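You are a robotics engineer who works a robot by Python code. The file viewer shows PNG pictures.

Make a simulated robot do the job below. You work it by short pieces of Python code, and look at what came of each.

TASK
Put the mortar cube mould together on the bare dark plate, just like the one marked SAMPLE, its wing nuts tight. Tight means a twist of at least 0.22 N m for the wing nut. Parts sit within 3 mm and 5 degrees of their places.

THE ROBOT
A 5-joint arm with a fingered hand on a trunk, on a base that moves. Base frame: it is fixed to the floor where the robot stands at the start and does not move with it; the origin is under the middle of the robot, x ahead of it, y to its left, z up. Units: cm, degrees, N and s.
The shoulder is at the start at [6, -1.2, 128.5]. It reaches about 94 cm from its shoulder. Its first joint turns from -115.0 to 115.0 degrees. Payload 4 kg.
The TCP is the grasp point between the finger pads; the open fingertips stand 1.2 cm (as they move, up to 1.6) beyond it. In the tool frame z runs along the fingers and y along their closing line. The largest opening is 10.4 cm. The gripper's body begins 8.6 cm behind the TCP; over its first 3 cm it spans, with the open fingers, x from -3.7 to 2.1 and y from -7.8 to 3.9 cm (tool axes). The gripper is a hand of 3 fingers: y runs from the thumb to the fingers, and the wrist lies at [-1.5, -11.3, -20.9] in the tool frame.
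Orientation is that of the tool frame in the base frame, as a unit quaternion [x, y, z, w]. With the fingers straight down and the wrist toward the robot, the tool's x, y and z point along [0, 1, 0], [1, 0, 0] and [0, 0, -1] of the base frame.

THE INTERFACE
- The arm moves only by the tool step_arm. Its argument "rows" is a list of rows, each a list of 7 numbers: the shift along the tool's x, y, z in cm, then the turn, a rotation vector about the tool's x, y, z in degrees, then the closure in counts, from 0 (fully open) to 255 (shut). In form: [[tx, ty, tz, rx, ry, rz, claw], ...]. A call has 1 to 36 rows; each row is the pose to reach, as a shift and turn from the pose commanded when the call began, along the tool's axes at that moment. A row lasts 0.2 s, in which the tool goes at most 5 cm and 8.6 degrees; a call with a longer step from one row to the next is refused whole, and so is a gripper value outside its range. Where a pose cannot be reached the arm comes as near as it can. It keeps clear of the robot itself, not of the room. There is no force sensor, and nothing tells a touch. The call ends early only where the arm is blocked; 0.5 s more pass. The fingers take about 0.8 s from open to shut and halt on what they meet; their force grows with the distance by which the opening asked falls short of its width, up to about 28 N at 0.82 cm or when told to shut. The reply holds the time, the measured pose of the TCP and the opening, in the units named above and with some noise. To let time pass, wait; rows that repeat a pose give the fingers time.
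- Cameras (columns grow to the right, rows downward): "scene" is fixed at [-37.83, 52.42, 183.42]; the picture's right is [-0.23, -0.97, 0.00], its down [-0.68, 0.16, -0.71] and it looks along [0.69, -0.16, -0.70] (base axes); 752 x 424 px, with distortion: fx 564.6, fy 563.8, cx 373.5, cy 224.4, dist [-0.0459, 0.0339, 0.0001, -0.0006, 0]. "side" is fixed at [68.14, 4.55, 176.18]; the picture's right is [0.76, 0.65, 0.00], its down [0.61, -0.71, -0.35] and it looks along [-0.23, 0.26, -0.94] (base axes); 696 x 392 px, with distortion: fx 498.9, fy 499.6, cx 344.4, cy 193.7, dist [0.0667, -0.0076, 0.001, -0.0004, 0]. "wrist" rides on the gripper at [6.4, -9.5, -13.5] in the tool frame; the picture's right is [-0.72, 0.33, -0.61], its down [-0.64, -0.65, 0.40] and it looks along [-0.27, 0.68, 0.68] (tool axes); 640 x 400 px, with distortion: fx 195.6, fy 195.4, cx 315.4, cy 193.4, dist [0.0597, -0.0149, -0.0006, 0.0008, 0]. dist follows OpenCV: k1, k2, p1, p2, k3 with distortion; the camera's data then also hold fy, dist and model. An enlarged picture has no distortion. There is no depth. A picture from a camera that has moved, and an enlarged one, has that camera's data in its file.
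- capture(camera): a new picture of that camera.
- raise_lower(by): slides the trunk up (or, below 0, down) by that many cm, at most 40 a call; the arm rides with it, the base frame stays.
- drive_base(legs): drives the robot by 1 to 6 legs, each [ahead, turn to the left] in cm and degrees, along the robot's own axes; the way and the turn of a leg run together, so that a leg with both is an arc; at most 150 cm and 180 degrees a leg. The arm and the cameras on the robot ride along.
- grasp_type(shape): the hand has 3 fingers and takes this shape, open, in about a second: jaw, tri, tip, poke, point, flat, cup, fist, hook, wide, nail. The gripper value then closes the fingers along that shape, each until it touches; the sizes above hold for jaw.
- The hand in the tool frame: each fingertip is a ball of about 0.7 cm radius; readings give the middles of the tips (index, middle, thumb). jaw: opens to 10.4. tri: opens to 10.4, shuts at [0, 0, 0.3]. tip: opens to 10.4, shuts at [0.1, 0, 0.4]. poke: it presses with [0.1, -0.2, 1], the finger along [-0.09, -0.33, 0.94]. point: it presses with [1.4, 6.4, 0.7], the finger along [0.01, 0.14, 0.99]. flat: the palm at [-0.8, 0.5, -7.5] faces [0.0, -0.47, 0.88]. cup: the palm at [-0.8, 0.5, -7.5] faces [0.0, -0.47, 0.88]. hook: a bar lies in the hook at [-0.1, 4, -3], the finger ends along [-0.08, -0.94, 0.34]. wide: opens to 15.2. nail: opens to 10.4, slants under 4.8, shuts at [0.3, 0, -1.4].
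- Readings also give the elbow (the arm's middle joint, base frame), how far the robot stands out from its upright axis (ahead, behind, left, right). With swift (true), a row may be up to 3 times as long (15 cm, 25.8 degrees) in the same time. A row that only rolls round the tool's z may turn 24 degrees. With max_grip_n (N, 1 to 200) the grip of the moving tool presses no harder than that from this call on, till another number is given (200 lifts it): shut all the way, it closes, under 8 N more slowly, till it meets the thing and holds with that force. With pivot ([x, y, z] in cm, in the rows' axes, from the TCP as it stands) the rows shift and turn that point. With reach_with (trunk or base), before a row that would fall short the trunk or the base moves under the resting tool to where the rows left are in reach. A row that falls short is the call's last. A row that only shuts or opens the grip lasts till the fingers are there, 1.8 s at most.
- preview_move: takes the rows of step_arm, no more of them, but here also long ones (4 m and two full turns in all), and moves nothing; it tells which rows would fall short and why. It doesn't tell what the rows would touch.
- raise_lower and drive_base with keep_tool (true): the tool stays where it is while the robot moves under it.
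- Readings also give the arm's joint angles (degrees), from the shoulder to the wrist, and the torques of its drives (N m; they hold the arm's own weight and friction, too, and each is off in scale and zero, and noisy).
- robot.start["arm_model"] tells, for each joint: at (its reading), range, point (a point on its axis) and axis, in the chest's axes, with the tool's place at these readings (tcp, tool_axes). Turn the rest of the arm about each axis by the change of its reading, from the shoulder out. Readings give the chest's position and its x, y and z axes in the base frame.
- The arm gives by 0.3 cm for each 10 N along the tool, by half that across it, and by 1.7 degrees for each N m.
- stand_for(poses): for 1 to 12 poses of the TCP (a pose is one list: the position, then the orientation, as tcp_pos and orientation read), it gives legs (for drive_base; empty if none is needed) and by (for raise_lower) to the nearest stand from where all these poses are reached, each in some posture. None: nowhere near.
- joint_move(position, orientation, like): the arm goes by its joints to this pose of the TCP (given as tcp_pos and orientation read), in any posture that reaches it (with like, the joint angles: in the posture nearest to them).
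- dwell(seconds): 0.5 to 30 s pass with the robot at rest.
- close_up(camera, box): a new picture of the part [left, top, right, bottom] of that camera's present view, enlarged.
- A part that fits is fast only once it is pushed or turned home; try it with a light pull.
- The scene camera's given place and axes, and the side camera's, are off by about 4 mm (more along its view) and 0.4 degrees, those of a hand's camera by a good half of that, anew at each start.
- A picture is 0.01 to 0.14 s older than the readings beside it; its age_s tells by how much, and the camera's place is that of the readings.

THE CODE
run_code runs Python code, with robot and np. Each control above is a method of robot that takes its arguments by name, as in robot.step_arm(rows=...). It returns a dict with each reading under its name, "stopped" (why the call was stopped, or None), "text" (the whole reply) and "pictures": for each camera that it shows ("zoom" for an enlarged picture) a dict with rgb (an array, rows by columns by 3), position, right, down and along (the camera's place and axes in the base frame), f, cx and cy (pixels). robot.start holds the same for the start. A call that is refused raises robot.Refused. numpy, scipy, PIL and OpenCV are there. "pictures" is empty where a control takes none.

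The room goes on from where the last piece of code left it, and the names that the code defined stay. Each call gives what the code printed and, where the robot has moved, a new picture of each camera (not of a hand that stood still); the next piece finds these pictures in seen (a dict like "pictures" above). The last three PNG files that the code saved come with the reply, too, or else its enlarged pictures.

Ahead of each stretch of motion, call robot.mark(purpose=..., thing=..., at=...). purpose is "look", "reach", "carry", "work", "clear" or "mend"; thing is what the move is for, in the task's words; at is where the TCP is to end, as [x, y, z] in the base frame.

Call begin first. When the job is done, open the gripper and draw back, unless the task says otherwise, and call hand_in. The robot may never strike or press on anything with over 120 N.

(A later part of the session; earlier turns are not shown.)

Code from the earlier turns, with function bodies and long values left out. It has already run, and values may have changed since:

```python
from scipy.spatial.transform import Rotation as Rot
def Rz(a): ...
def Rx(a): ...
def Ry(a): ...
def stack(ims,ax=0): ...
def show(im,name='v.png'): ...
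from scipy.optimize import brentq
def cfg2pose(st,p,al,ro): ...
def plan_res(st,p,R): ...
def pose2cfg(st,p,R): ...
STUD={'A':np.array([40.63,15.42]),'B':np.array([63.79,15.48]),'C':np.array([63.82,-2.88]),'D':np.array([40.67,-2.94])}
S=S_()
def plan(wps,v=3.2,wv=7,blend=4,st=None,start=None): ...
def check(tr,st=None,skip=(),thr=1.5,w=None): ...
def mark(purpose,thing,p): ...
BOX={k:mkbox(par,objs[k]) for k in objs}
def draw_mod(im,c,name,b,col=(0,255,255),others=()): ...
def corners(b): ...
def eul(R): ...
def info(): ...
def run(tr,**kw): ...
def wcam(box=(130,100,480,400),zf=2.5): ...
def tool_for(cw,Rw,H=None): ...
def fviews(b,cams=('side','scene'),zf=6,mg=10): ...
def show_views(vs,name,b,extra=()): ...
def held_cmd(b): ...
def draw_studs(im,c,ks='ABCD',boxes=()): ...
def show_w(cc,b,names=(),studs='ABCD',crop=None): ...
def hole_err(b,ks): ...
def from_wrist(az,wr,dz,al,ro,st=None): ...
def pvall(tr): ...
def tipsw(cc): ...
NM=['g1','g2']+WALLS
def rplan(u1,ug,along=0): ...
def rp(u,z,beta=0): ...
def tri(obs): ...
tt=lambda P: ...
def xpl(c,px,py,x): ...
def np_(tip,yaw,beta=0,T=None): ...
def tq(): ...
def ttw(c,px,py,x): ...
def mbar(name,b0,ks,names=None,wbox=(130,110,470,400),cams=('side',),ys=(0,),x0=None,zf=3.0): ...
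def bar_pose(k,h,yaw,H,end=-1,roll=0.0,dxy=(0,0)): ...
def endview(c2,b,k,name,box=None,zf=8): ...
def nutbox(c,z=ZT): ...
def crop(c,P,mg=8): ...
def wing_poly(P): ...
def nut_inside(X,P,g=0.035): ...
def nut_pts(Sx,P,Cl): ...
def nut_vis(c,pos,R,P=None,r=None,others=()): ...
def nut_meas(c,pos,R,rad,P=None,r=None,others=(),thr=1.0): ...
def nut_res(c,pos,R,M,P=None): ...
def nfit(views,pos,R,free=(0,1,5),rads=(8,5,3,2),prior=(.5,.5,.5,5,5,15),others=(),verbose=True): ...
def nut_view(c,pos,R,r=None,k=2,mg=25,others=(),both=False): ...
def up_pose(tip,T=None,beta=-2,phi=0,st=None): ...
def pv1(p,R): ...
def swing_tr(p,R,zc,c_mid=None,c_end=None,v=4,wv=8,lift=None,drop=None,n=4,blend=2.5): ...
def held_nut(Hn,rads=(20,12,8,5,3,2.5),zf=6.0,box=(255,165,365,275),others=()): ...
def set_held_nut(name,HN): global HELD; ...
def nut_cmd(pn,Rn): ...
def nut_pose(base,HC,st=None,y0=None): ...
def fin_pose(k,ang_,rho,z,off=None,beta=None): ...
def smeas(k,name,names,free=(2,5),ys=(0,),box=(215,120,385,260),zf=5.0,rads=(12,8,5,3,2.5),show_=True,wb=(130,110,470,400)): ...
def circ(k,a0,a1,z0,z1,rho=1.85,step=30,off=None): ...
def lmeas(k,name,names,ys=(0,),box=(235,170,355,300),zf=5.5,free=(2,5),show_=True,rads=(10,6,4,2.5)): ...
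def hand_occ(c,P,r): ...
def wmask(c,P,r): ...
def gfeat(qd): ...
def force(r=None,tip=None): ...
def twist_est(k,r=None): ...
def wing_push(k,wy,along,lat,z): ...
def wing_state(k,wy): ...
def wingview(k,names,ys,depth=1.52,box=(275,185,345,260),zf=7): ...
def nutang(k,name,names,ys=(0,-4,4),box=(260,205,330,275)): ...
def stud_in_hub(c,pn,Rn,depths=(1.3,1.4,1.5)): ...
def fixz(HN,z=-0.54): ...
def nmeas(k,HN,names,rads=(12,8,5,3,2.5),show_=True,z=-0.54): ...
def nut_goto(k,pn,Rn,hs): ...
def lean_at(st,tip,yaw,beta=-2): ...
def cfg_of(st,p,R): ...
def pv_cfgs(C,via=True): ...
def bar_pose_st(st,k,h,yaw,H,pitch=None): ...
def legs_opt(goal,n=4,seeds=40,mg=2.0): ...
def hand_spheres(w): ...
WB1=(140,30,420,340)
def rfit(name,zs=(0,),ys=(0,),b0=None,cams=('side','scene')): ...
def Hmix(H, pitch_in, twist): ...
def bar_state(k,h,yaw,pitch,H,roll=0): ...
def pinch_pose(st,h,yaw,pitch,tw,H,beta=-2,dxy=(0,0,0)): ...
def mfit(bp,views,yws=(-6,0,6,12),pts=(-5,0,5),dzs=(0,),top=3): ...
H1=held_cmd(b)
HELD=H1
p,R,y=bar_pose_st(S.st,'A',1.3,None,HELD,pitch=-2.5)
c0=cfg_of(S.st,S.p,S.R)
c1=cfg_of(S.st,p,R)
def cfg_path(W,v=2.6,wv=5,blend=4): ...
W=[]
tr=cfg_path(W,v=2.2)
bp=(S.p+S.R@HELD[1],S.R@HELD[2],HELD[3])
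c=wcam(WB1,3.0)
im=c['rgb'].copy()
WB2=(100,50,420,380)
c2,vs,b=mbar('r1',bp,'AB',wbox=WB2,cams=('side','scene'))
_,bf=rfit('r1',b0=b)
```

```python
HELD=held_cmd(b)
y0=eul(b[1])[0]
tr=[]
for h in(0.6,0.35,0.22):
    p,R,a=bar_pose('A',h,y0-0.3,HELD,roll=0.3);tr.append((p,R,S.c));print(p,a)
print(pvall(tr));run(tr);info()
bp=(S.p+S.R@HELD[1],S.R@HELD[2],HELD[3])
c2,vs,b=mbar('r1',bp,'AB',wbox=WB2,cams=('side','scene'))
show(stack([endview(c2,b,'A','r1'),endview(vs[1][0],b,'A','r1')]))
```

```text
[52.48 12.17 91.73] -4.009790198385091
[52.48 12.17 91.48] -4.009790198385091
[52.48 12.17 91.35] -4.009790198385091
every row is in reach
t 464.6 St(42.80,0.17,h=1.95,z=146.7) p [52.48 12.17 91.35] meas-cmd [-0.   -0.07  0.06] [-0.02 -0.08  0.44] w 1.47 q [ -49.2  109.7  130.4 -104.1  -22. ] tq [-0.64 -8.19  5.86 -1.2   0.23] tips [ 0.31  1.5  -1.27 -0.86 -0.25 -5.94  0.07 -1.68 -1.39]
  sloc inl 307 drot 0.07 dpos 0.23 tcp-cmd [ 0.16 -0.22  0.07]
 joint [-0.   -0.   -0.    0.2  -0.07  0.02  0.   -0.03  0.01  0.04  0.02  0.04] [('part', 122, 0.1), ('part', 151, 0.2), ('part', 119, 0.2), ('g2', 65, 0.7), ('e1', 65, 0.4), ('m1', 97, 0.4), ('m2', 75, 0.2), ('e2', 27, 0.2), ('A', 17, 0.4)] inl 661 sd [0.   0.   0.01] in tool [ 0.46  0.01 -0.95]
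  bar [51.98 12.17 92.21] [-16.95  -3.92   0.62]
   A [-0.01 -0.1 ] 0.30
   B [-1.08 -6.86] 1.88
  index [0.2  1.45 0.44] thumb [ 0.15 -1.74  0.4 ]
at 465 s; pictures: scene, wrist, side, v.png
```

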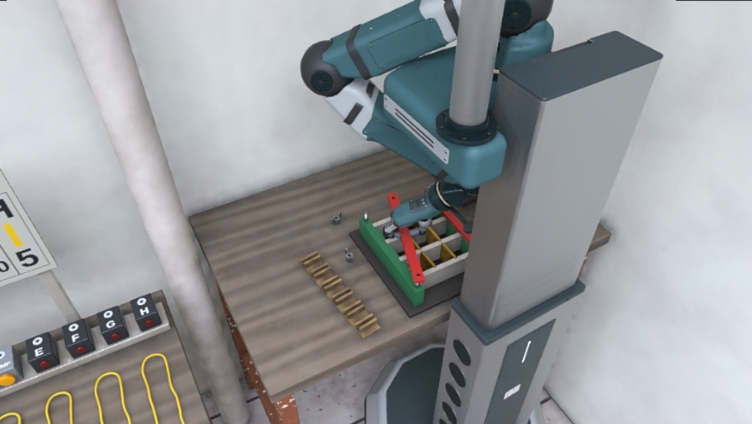

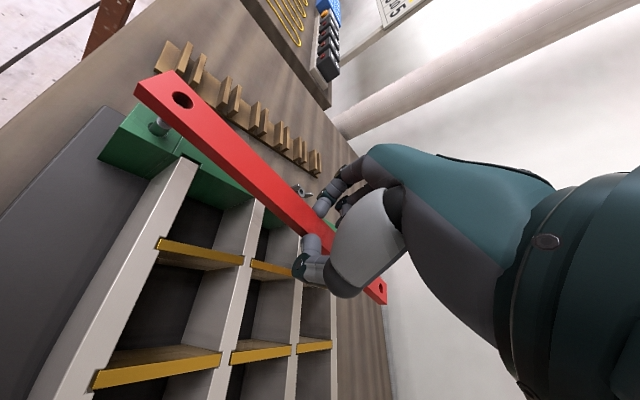

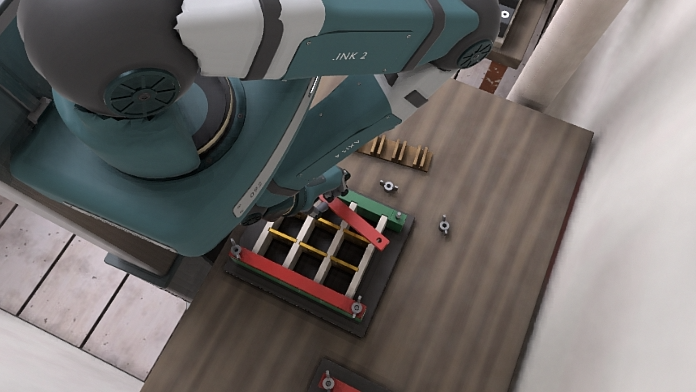

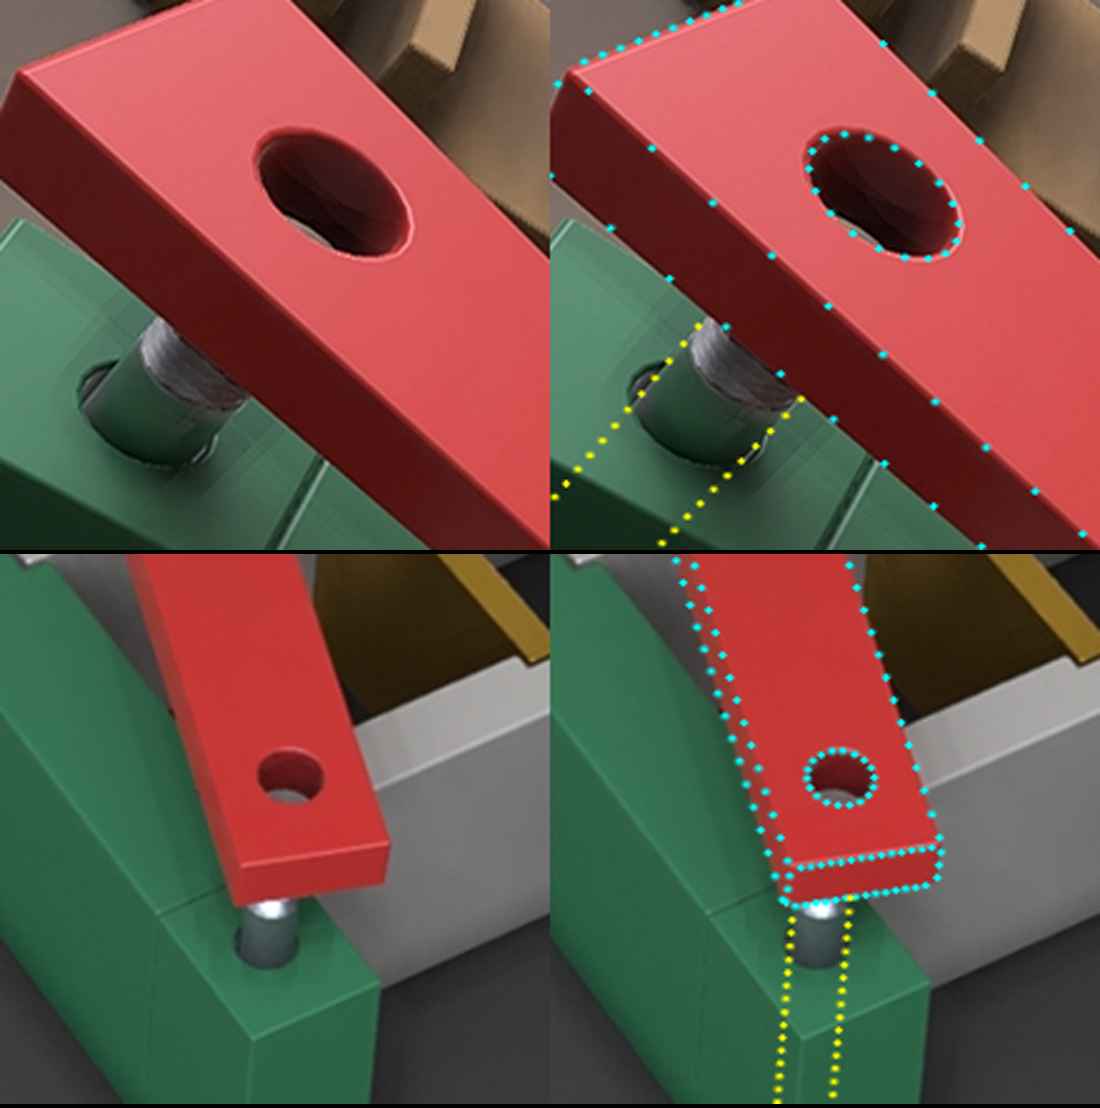

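```python
HELD=held_cmd(b)
y0=eul(b[1])[0]
tr=[]
for h,du in((0.18,0),(0.03,0),(-0.15,0.005),(-0.4,0.015),(-0.7,0.03),(-1.0,0.03)):
    p,R,a=bar_pose('A',h,y0,HELD,roll=0.5,dxy=(du,0));tr.append((p,R,S.c))
print(p,a,pvall(tr));run(tr);info()
bp=(S.p+S.R@HELD[1],S.R@HELD[2],HELD[3])
c2,vs,b=mbar('r1',bp,'AB',wbox=WB2,cams=('side','scene'))
show(stack([endview(c2,b,'A','r1'),endview(vs[1][0],b,'A','r1')]))
```

```text
[52.52 12.27 90.02] -3.7601428642433135 every row is in reach
t 466.0 St(42.79,0.17,h=1.95,z=146.7) p [52.52 12.27 90.02] meas-cmd [-0.02 -0.09  0.08] [-0.02  0.13  0.09] w 1.47 q [ -49.1  110.6  127.9 -102.2  -21.7] tq [-0.57 -7.68  6.37 -1.29  0.22] tips [ 0.31  1.5  -1.27 -0.86 -0.25 -5.94  0.07 -1.68 -1.39]
  sloc inl 282 drot 0.17 dpos 0.20 tcp-cmd [ 0.21 -0.11  0.09]
 joint [-0.   -0.   -0.    0.    0.    0.   -0.   -0.01  0.    0.03 -0.01  0.02] [('part', 124, 0.2), ('part', 172, 0.2), ('part', 134, 0.3), ('g2', 46, 0.5), ('e1', 61, 0.3), ('m1', 82, 0.4), ('m2', 58, 0.2), ('e2', 28, 0.5), ('A', 30, 0.3)] inl 684 sd [0.   0.   0.01] in tool [ 0.44 -0.01 -0.96]
  bar [52.08 12.35 90.93] [-16.91  -3.42   0.06]
   A [0.08 0.06] -0.88
   B [-0.98 -6.68] 0.50
  index [0.2  1.47 0.43] thumb [ 0.13 -1.72  0.38]
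at 466 s; pictures: scene, wrist, side, v.png
```

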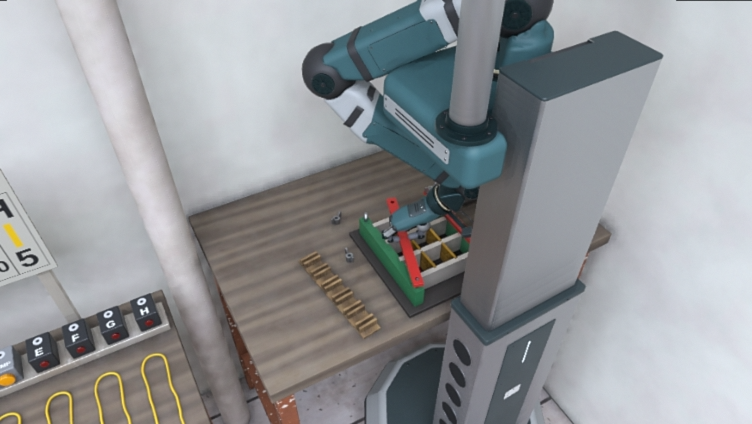

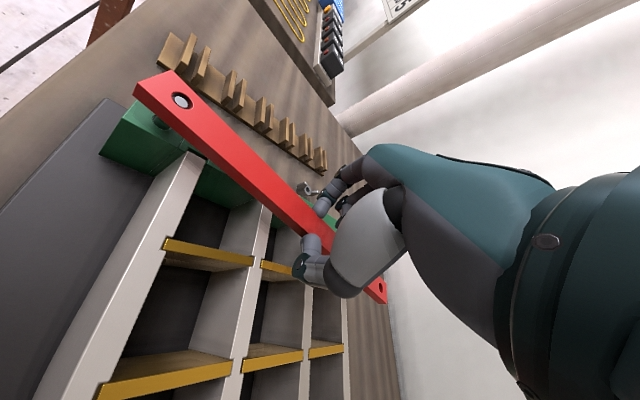

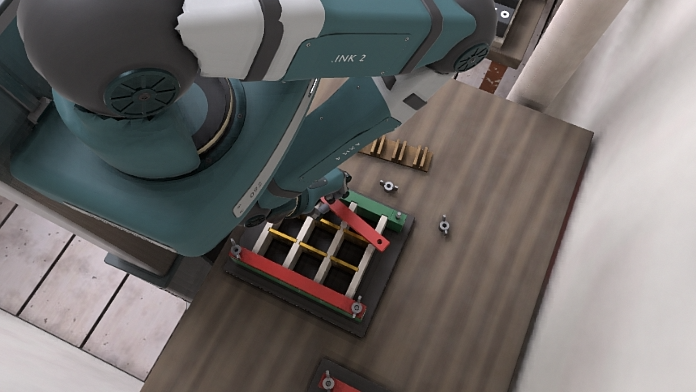

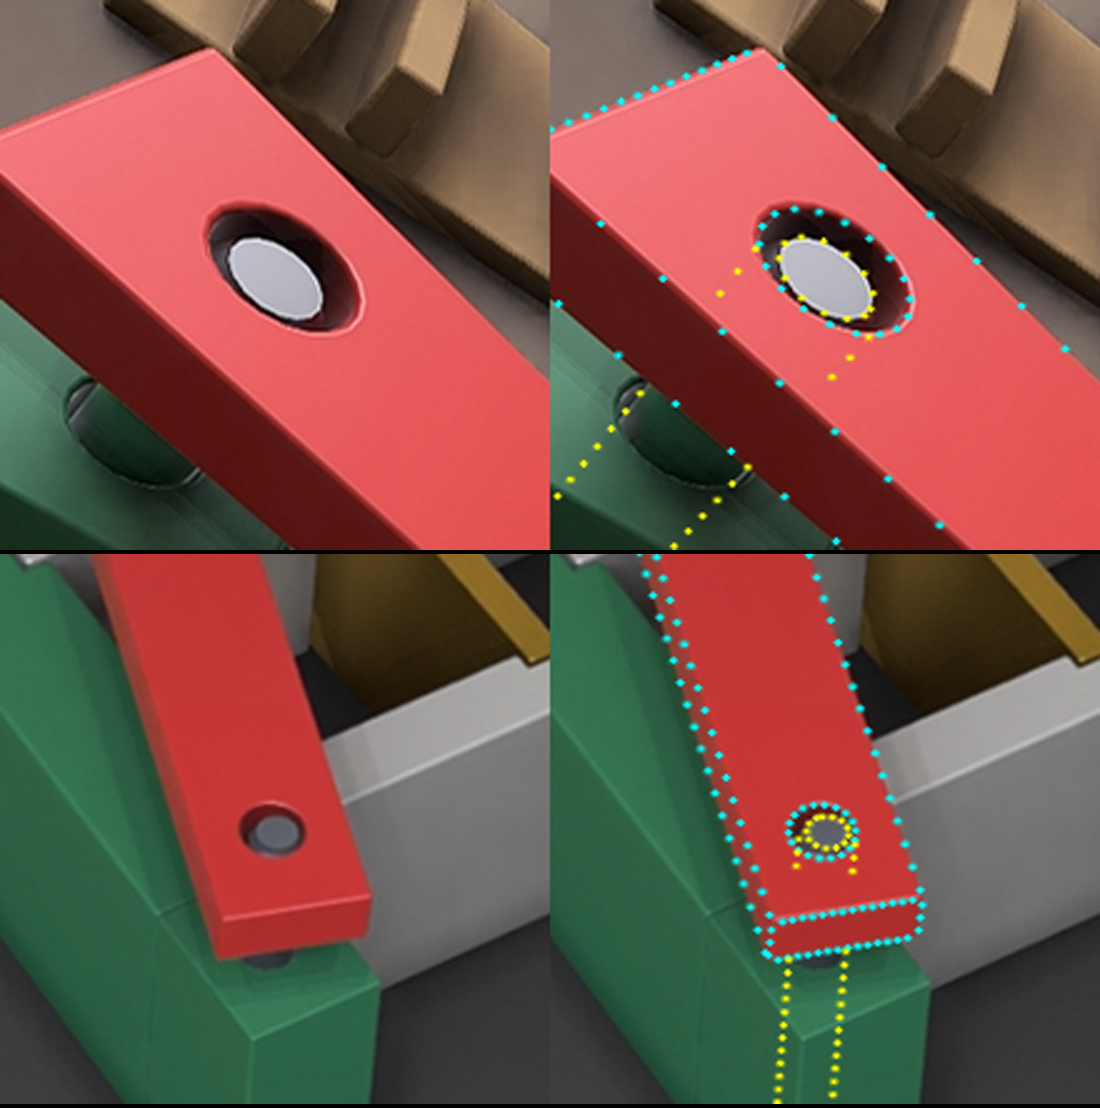

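```python
HELD=held_cmd(b)
PB=np.array([0.05,0,0.25])
def Hsw(H,a):
    R2=H[2]@Ry(a);return(H[0],H[1]+H[2]@PB-R2@PB,R2,H[3])
def pivot_pose(h,yaw,pitch,H,roll=0,dxy=(0,0)):
    cw,M=bar_state('A',h,yaw,pitch,H,roll);cw=cw+[*dxy,0]
    a=brentq(lambda a:plan_res(S.st,*tool_for(cw,M,Hsw(H,a))),-30,30);return(*tool_for(cw,M,Hsw(H,a)),a)
tr=[]
for h,yaw,pt in[(-1.15,-16.3,-3.8),(-1.5,-15,-4.5),(-1.85,-13.2,-5.5),(-2.1,-11.2,-6.5),(-2.22,-9,-6.8),(-2.22,-6.8,-6.8),(-2.22,-4.6,-6.8),(-2.22,-2.6,-6.8),(-2.22,-1,-6.8),(-2.22,0,-6.7)]:
    p,R,a=pivot_pose(h,yaw,pt,HELD,dxy=(0.05,0.02));tr.append((p,R,S.c));print(p,'swivel %.1f'%a,'hB %.2f'%(h-23.16*np.sin(np.radians(pt))),cfg_of(S.st,p,R).round(1))
print(pvall(tr));H_=HELD;HELD=None;check(tr,thr=1.2,w=1.6);HELD=H_;print(BOX['g2'][0],BOX['g2'][2],BOX['g2'][0][2]+BOX['g2'][2][2]/2)
```

```text
[52.53 12.36 89.83] swivel -0.1 hB 0.38 [ 49.3   2.1 -37.3  43.8 -22.3]
[52.59 12.62 89.63] swivel -0.1 hB 0.32 [ 49.9   2.2 -37.5  44.1 -23.3]
[52.67 12.99 89.48] swivel -0.1 hB 0.37 [ 50.8   2.4 -37.8  44.5 -24.5]
[52.75 13.4  89.44] swivel 0.0 hB 0.52 [ 51.8   2.6 -37.9  44.9 -26. ]
[52.84 13.85 89.39] swivel 1.0 hB 0.52 [ 52.8   2.9 -38.1  45.5 -27.6]
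[52.93 14.3  89.41] swivel 2.4 hB 0.52 [ 53.8   3.1 -38.3  46.1 -29.4]
[53.   14.75 89.42] swivel 3.8 hB 0.52 [ 54.8   3.2 -38.4  46.8 -31.1]
[53.05 15.17 89.43] swivel 5.2 hB 0.52 [ 55.7   3.4 -38.6  47.4 -32.7]
[53.08 15.51 89.44] swivel 6.2 hB 0.52 [ 56.4   3.5 -38.7  48.  -33.9]
[53.1  15.72 89.43] swivel 7.1 hB 0.48 [ 56.9   3.5 -38.8  48.3 -34.8]
every row is in reach
10 rows q [ -57.  111.  124. -103.  -35.] [ -49.  111.  128. -102.  -22.] OK {}
[52.57 15.71 85.72] (25.95, 2.19, 4.89) 88.16429998384386
at 466 s; pictures: scene, wrist, side
```

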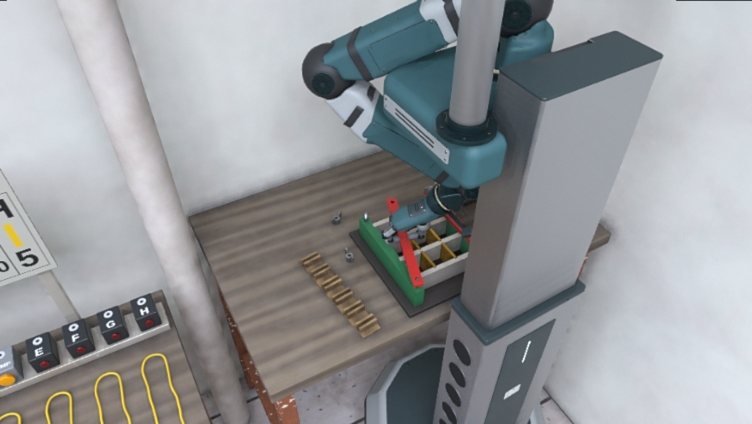

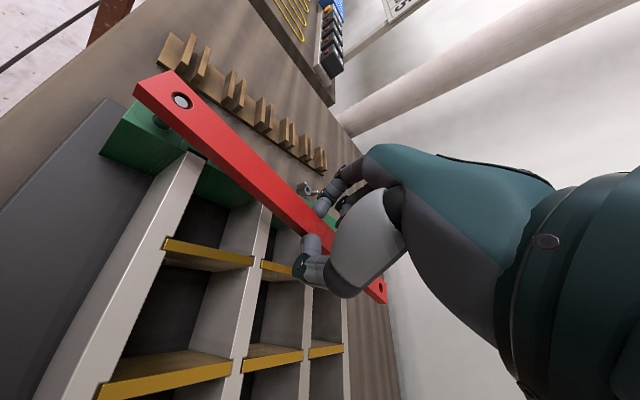

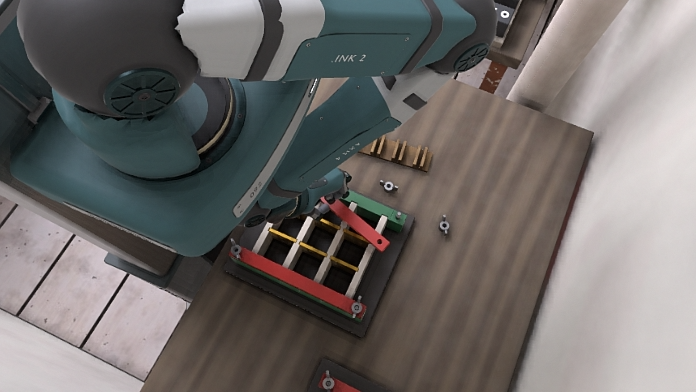

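```python
mark('carry','red bar',[53.3,15.7,88.0])
run(tr[:7]);info()
Hn=Hsw(HELD,3.8);bp=(S.p+S.R@Hn[1],S.R@Hn[2],Hn[3])
c2,vs,b=mbar('r1',bp,'AB',wbox=WB2,cams=('side','scene'))
show(stack([endview(c2,b,'A','r1'),endview(vs[0][0],b,'B','r1')]));print(force())
```

```text
t 467.8 St(42.80,0.17,h=1.95,z=146.7) p [53.   14.75 89.42] meas-cmd [ 0.06 -0.01 -0.11] [ 0.   -0.08  0.14] w 1.47 q [ -55.   110.6  125.  -102.4  -31.1] tq [-1.05 -7.09  5.81 -1.08  0.24] tips [ 0.31  1.5  -1.27 -0.86 -0.25 -5.94  0.07 -1.68 -1.39]
  sloc inl 224 drot 0.32 dpos 0.32 tcp-cmd [ 0.22 -0.15  0.05]
 joint [-0.01 -0.   -0.01  0.18 -0.02  0.03 -0.02  0.01 -0.01 -0.05 -0.07  0.02] [('part', 103, 0.3), ('part', 172, 0.2), ('part', 92, 0.5), ('g2', 49, 0.5), ('e1', 54, 0.3), ('m1', 70, 0.3), ('m2', 49, 0.2), ('e2', 32, 0.5), ('A', 29, 0.7)] inl 571 sd [0.   0.   0.01] in tool [ 0.44  0.03 -0.98]
  bar [52.45 14.69 90.22] [-4.78 -4.04  1.21]
   A [-0.    0.02] -1.71
   B [-0.15 -1.93] -0.08
  index [0.14 1.44 0.41] thumb [ 0.09 -1.75  0.4 ]
(array([ 3.93, -0.98, -2.48]), array([52.51, 16.25, 90.49]))
at 468 s; pictures: scene, wrist, side, v.png
```

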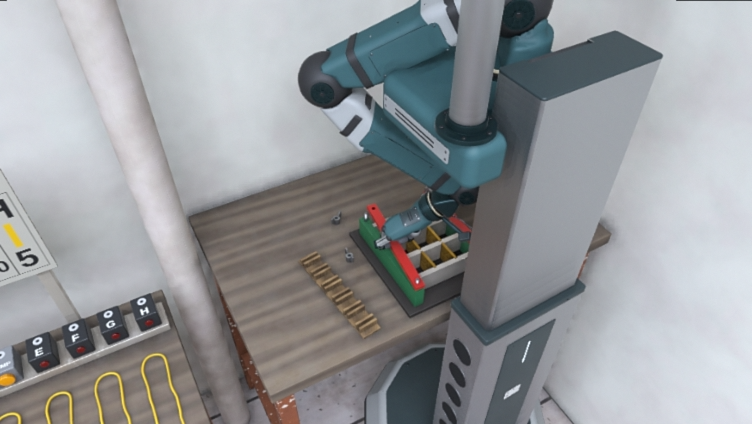

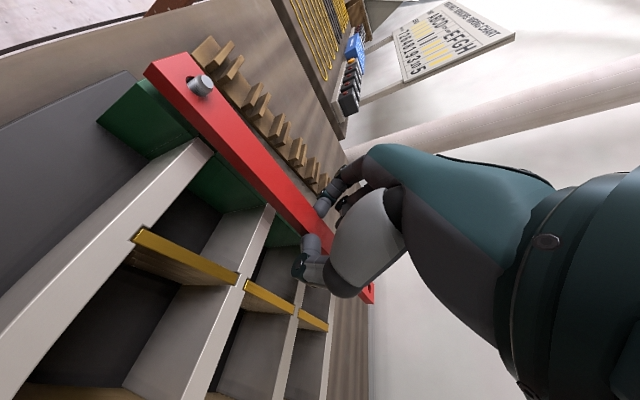

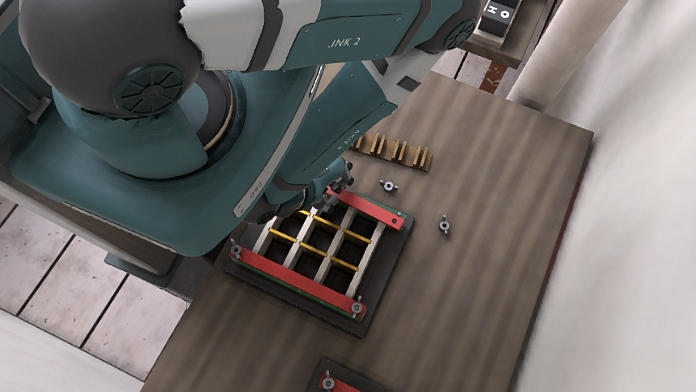

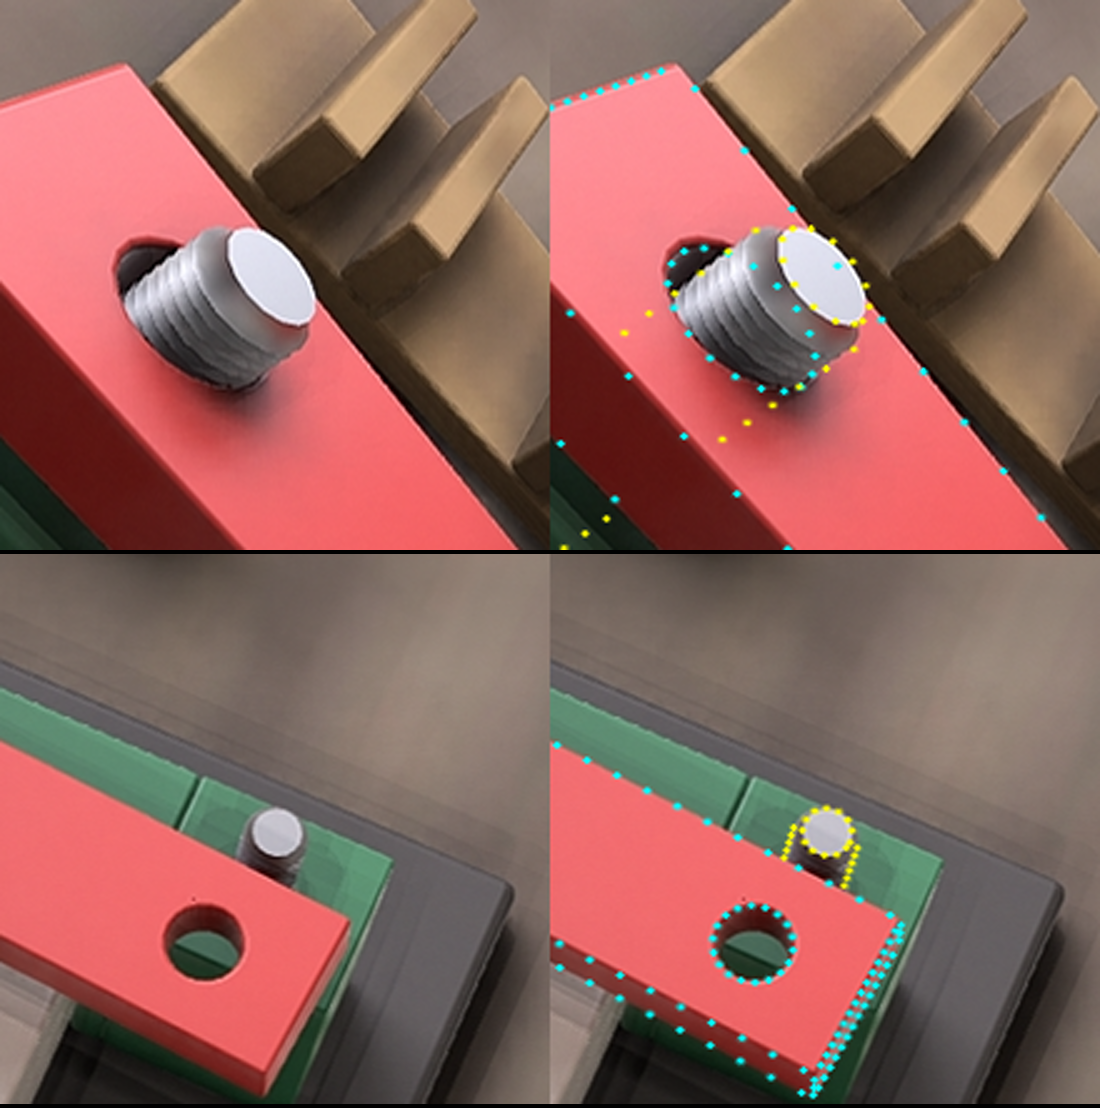

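```python
HELD=held_cmd(b)
def pin_pose(zc,yaw,H,dxy=(0,0),roll=0.5):
    # rigid: the pitch follows from the arm's plane; the bar's middle is at height zc, the middle of hole A on the stud's axis
    def f(a):
        M=Rz(yaw)@Ry(a)@Rx(roll);cw=np.array([*(STUD['A']+dxy),0])+M@[11.58,0,0];cw[2]=zc;return tool_for(cw,M,H)
    a=brentq(lambda a:plan_res(S.st,*f(a)),-25,25);return(*f(a),a)
tr=[]
for zc,yaw in[(90.42,-4.75),(90.52,-4.2),(90.52,-3.0),(90.5,-1.7),(90.46,-0.6),(90.42,0.05)]:
    p,R,a=pin_pose(zc,yaw,HELD,dxy=(0.025,0.01));tr.append((p,R,S.c));print(p-S.p,a)
print(pvall(tr));run(tr);info()
bp=(S.p+S.R@HELD[1],S.R@HELD[2],HELD[3])
c2,vs,b=mbar('r1',(bp[0],bp[1]@Ry(1),bp[2]),'AB',wbox=WB2,cams=('side','scene'))
show(stack([endview(c2,b,'A','r1'),endview(vs[0][0],b,'B','r1')]));print(force())
```

```text
[ 0.06 -0.    0.2 ] -3.7809397565593033
[0.07 0.11 0.3 ] -4.1153488849310405
[0.08 0.36 0.31] -4.850240781801104
[0.08 0.64 0.29] -5.654974663094983
[0.08 0.87 0.26] -6.343318411498153
[0.08 1.01 0.23] -6.75342038016451
every row is in reach
t 469.5 St(42.80,0.17,h=1.95,z=146.7) p [53.08 15.76 89.65] meas-cmd [ 0.04 -0.01  0.01] [0.02 0.22 0.26] w 1.47 q [ -57.3  109.6  124.9 -102.   -34.7] tq [-0.87 -8.09  5.53 -1.14  0.28] tips [ 0.31  1.5  -1.27 -0.86 -0.25 -5.94  0.07 -1.68 -1.39]
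  sloc inl 214 drot 0.22 dpos 0.26 tcp-cmd [ 0.22 -0.12  0.03]
 joint [-0.    0.    0.   -0.1   0.02 -0.02 -0.   -0.   -0.    0.01 -0.02  0.  ] [('part', 98, 0.2), ('part', 177, 0.2), ('part', 82, 0.3), ('g2', 60, 0.6), ('e1', 46, 0.2), ('m1', 74, 0.3), ('m2', 43, 0.3), ('e2', 31, 0.2), ('A', 25, 0.3)] inl 584 sd [0.01 0.   0.01] in tool [ 0.45  0.01 -1.  ]
  bar [52.47 15.65 90.4 ] [-0.26 -6.68  0.09]
   A [0.05 0.06] -2.06
   B [-0.12 -0.06] 0.63
  index [0.15 1.46 0.39] thumb [ 0.12 -1.73  0.38]
(array([ 3.27, -1.39, -2.25]), array([52.4 , 17.21, 90.8 ]))
at 469 s; pictures: scene, wrist, side, v.png
```

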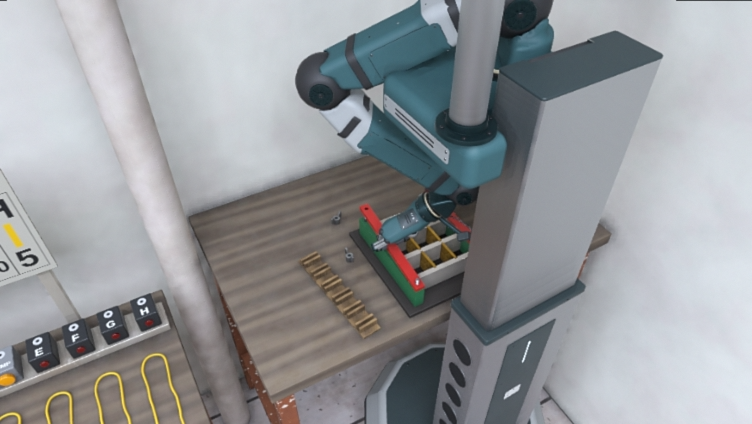

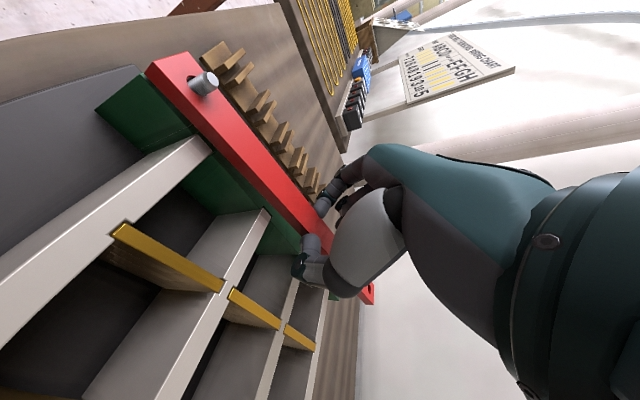

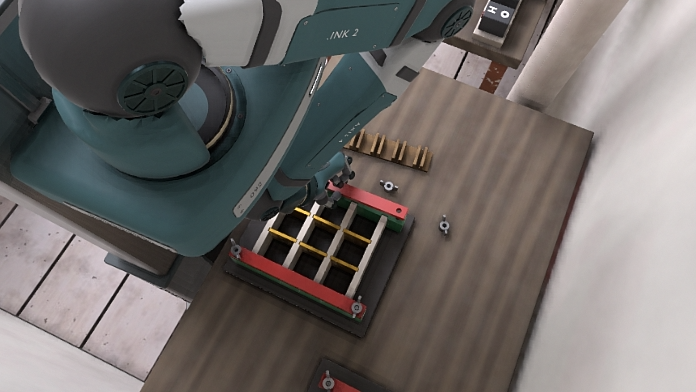

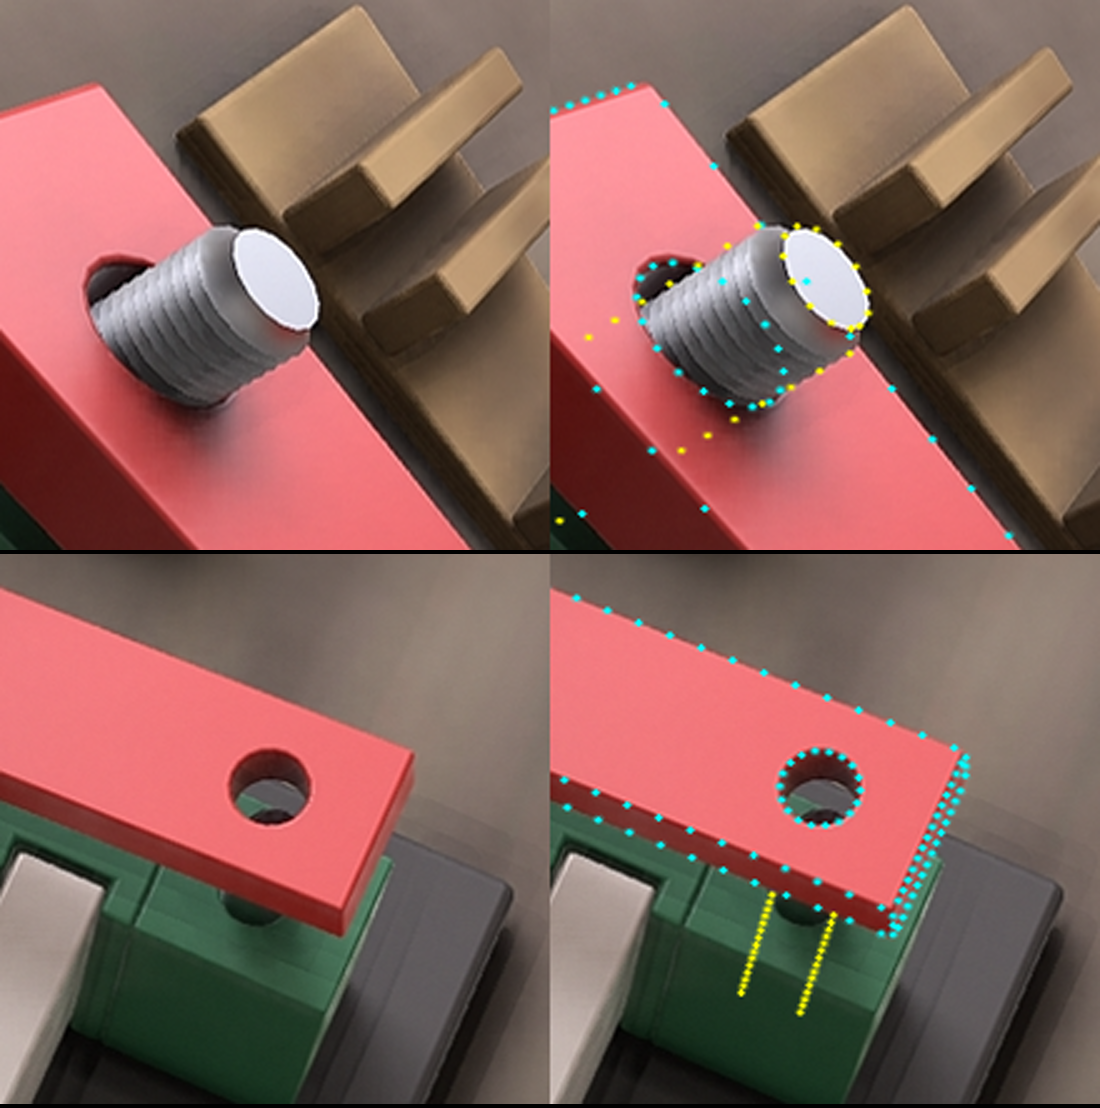

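```python
HELD=held_cmd(b);p0,R0_=S.p.copy(),S.R.copy();al0,ro0=pose2cfg(S.st,p0,R0_)
def shp(d): p=p0+np.array(d);return(p,cfg2pose(S.st,p,al0,ro0)[0],S.c)
tr=[shp(d) for d in[(0.02,0.01,-0.15),(0.04,0.02,-0.28),(0.055,0.02,-0.4),(0.065,0.02,-0.52),(0.075,0.02,-0.65),(0.085,0.02,-0.8)]]
full=tr+[shp((0.11,0.02,-1.72))];H_=HELD;HELD=None;check(full,thr=1.0,w=1.6);HELD=H_;print(pvall(full))
run(tr);info()
Hn=Hsw(HELD,3);bp=(S.p+S.R@Hn[1],S.R@Hn[2],Hn[3])
c2,vs,b=mbar('r1',bp,'AB',wbox=WB2,cams=('side','scene'))
show(stack([endview(c2,b,'A','r1'),endview(vs[0][0],b,'B','r1')]));print(force())
```

```text
7 rows q [ -57.  110.  122. -102.  -35.] [ -57.  112.  125. -101.  -35.] OK {'g2': (0.18, 6, 22)}
every row is in reach
t 470.9 St(42.81,0.17,h=1.95,z=146.7) p [53.16 15.78 88.85] meas-cmd [-0.18 -0.03  0.08] [0.05 0.21 0.33] w 1.48 q [ -57.3  110.5  123.5 -101.5  -34.6] tq [-1.23 -6.81  5.96 -0.57  0.4 ] tips [ 0.31  1.5  -1.27 -0.86 -0.25 -5.94  0.07 -1.68 -1.39]
  sloc inl 184 drot 0.27 dpos 0.22 tcp-cmd [ 0.16 -0.09  0.18]
 joint [-0.01 -0.   -0.   -0.13  0.04 -0.01  0.   -0.01  0.01  0.03  0.02  0.02] [('part', 113, 0.4), ('part', 167, 0.3), ('part', 70, 0.5), ('g2', 43, 0.5), ('e1', 44, 0.2), ('m1', 73, 0.3), ('m2', 41, 0.3), ('e2', 30, 0.2), ('A', 26, 0.3)] inl 546 sd [0.   0.   0.01] in tool [ 0.43  0.02 -1.01]
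  bar [52.5  15.72 89.76] [ 0.09 -4.59 -1.03]
   A [0.03 0.05] -2.29
   B [-0.06  0.06] -0.43
  index [0.14 1.44 0.41] thumb [ 0.08 -1.75  0.33]
(array([ 6.53, -1.49, -0.49]), array([52.27, 17.22, 90.07]))
at 471 s; pictures: scene, wrist, side, v.png
```

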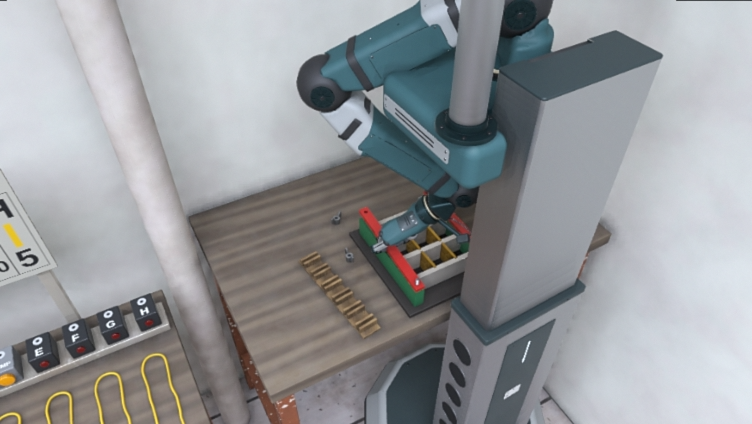

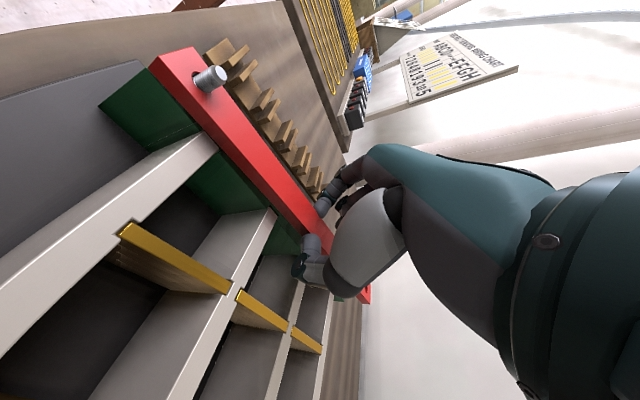

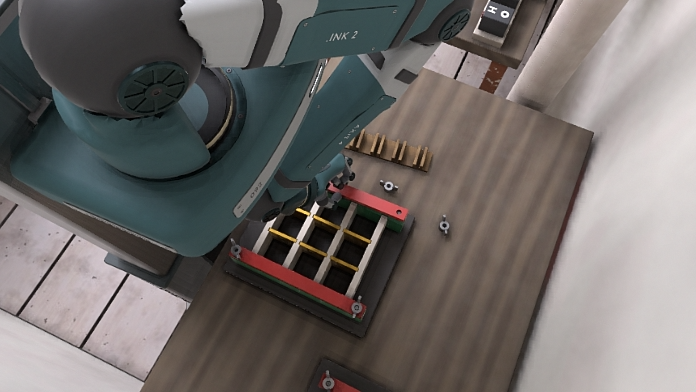

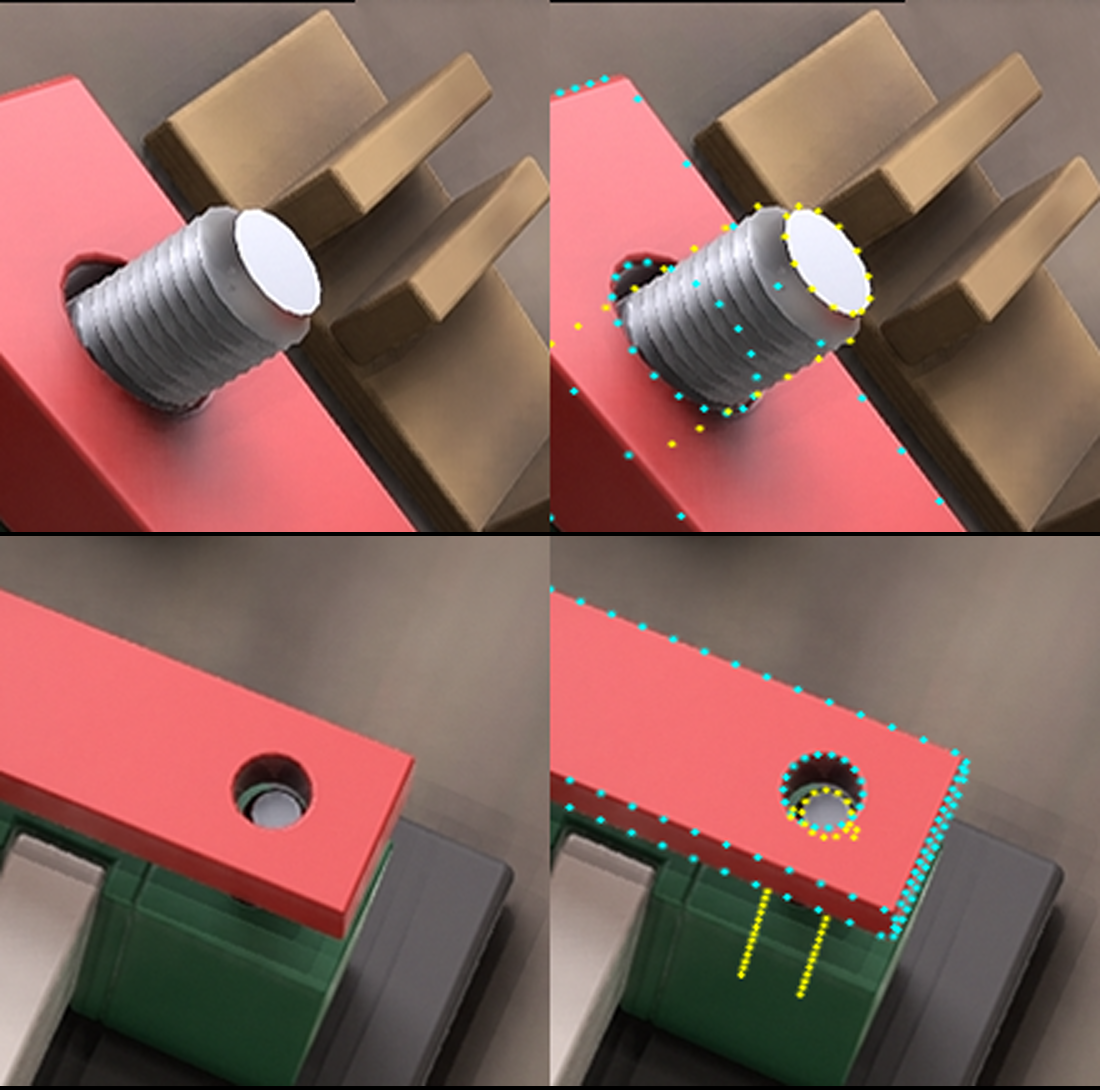

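```python
HELD=held_cmd(b);p0,R0_=S.p.copy(),S.R.copy();al0,ro0=pose2cfg(S.st,p0,R0_)
tr=[shp(d) for d in[(0.05,-0.02,-0.15),(0.08,-0.03,-0.35),(0.1,-0.03,-0.55),(0.12,-0.03,-0.75),(0.12,-0.03,-0.92),(0.12,-0.03,-1.04)]]
run(tr);info()
bp=(np.array([52.56,15.67,88.75]),np.eye(3),HELD[3])
c2,vs,b=mbar('r1',bp,'AB',wbox=WB2,cams=('side','scene'))
show(stack([endview(c2,b,'A','r1'),endview(vs[0][0],b,'B','r1')]));print(force())
```

```text
t 472.3 St(42.80,0.16,h=1.95,z=146.7) p [53.28 15.75 87.81] meas-cmd [-0.09 -0.09  0.04] [-0.1   0.14  0.18] w 1.47 q [ -56.9  111.7  121.5 -100.5  -34.6] tq [ 0.25 -7.47  4.49 -0.92  0.02] tips [ 0.31  1.5  -1.27 -0.86 -0.25 -5.94  0.09 -1.69 -1.41]
  sloc inl 185 drot 0.12 dpos 0.26 tcp-cmd [ 0.1  -0.15  0.17]
 joint [ 0.   -0.   -0.01 -0.03 -0.03  0.02 -0.01 -0.01  0.01  0.04  0.01  0.06] [('part', 109, 0.4), ('part', 171, 0.2), ('part', 67, 0.5), ('g2', 43, 0.5), ('e1', 50, 0.3), ('m1', 62, 0.2), ('m2', 34, 0.5), ('e2', 22, 0.2), ('A', 19, 0.8)] inl 521 sd [0.   0.   0.01] in tool [ 0.43  0.03 -1.03]
  bar [52.56 15.64 88.72] [-0.2  -0.08 -0.69]
   A [0.01 0.04] -2.41
   B [-0.   -0.06] -2.38
  index [0.11 1.43 0.39] thumb [ 0.03 -1.77  0.33]
(array([-3.19,  1.51,  0.59]), array([52.48, 17.14, 88.98]))
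at 473 s; pictures: scene, wrist, side, v.png
```

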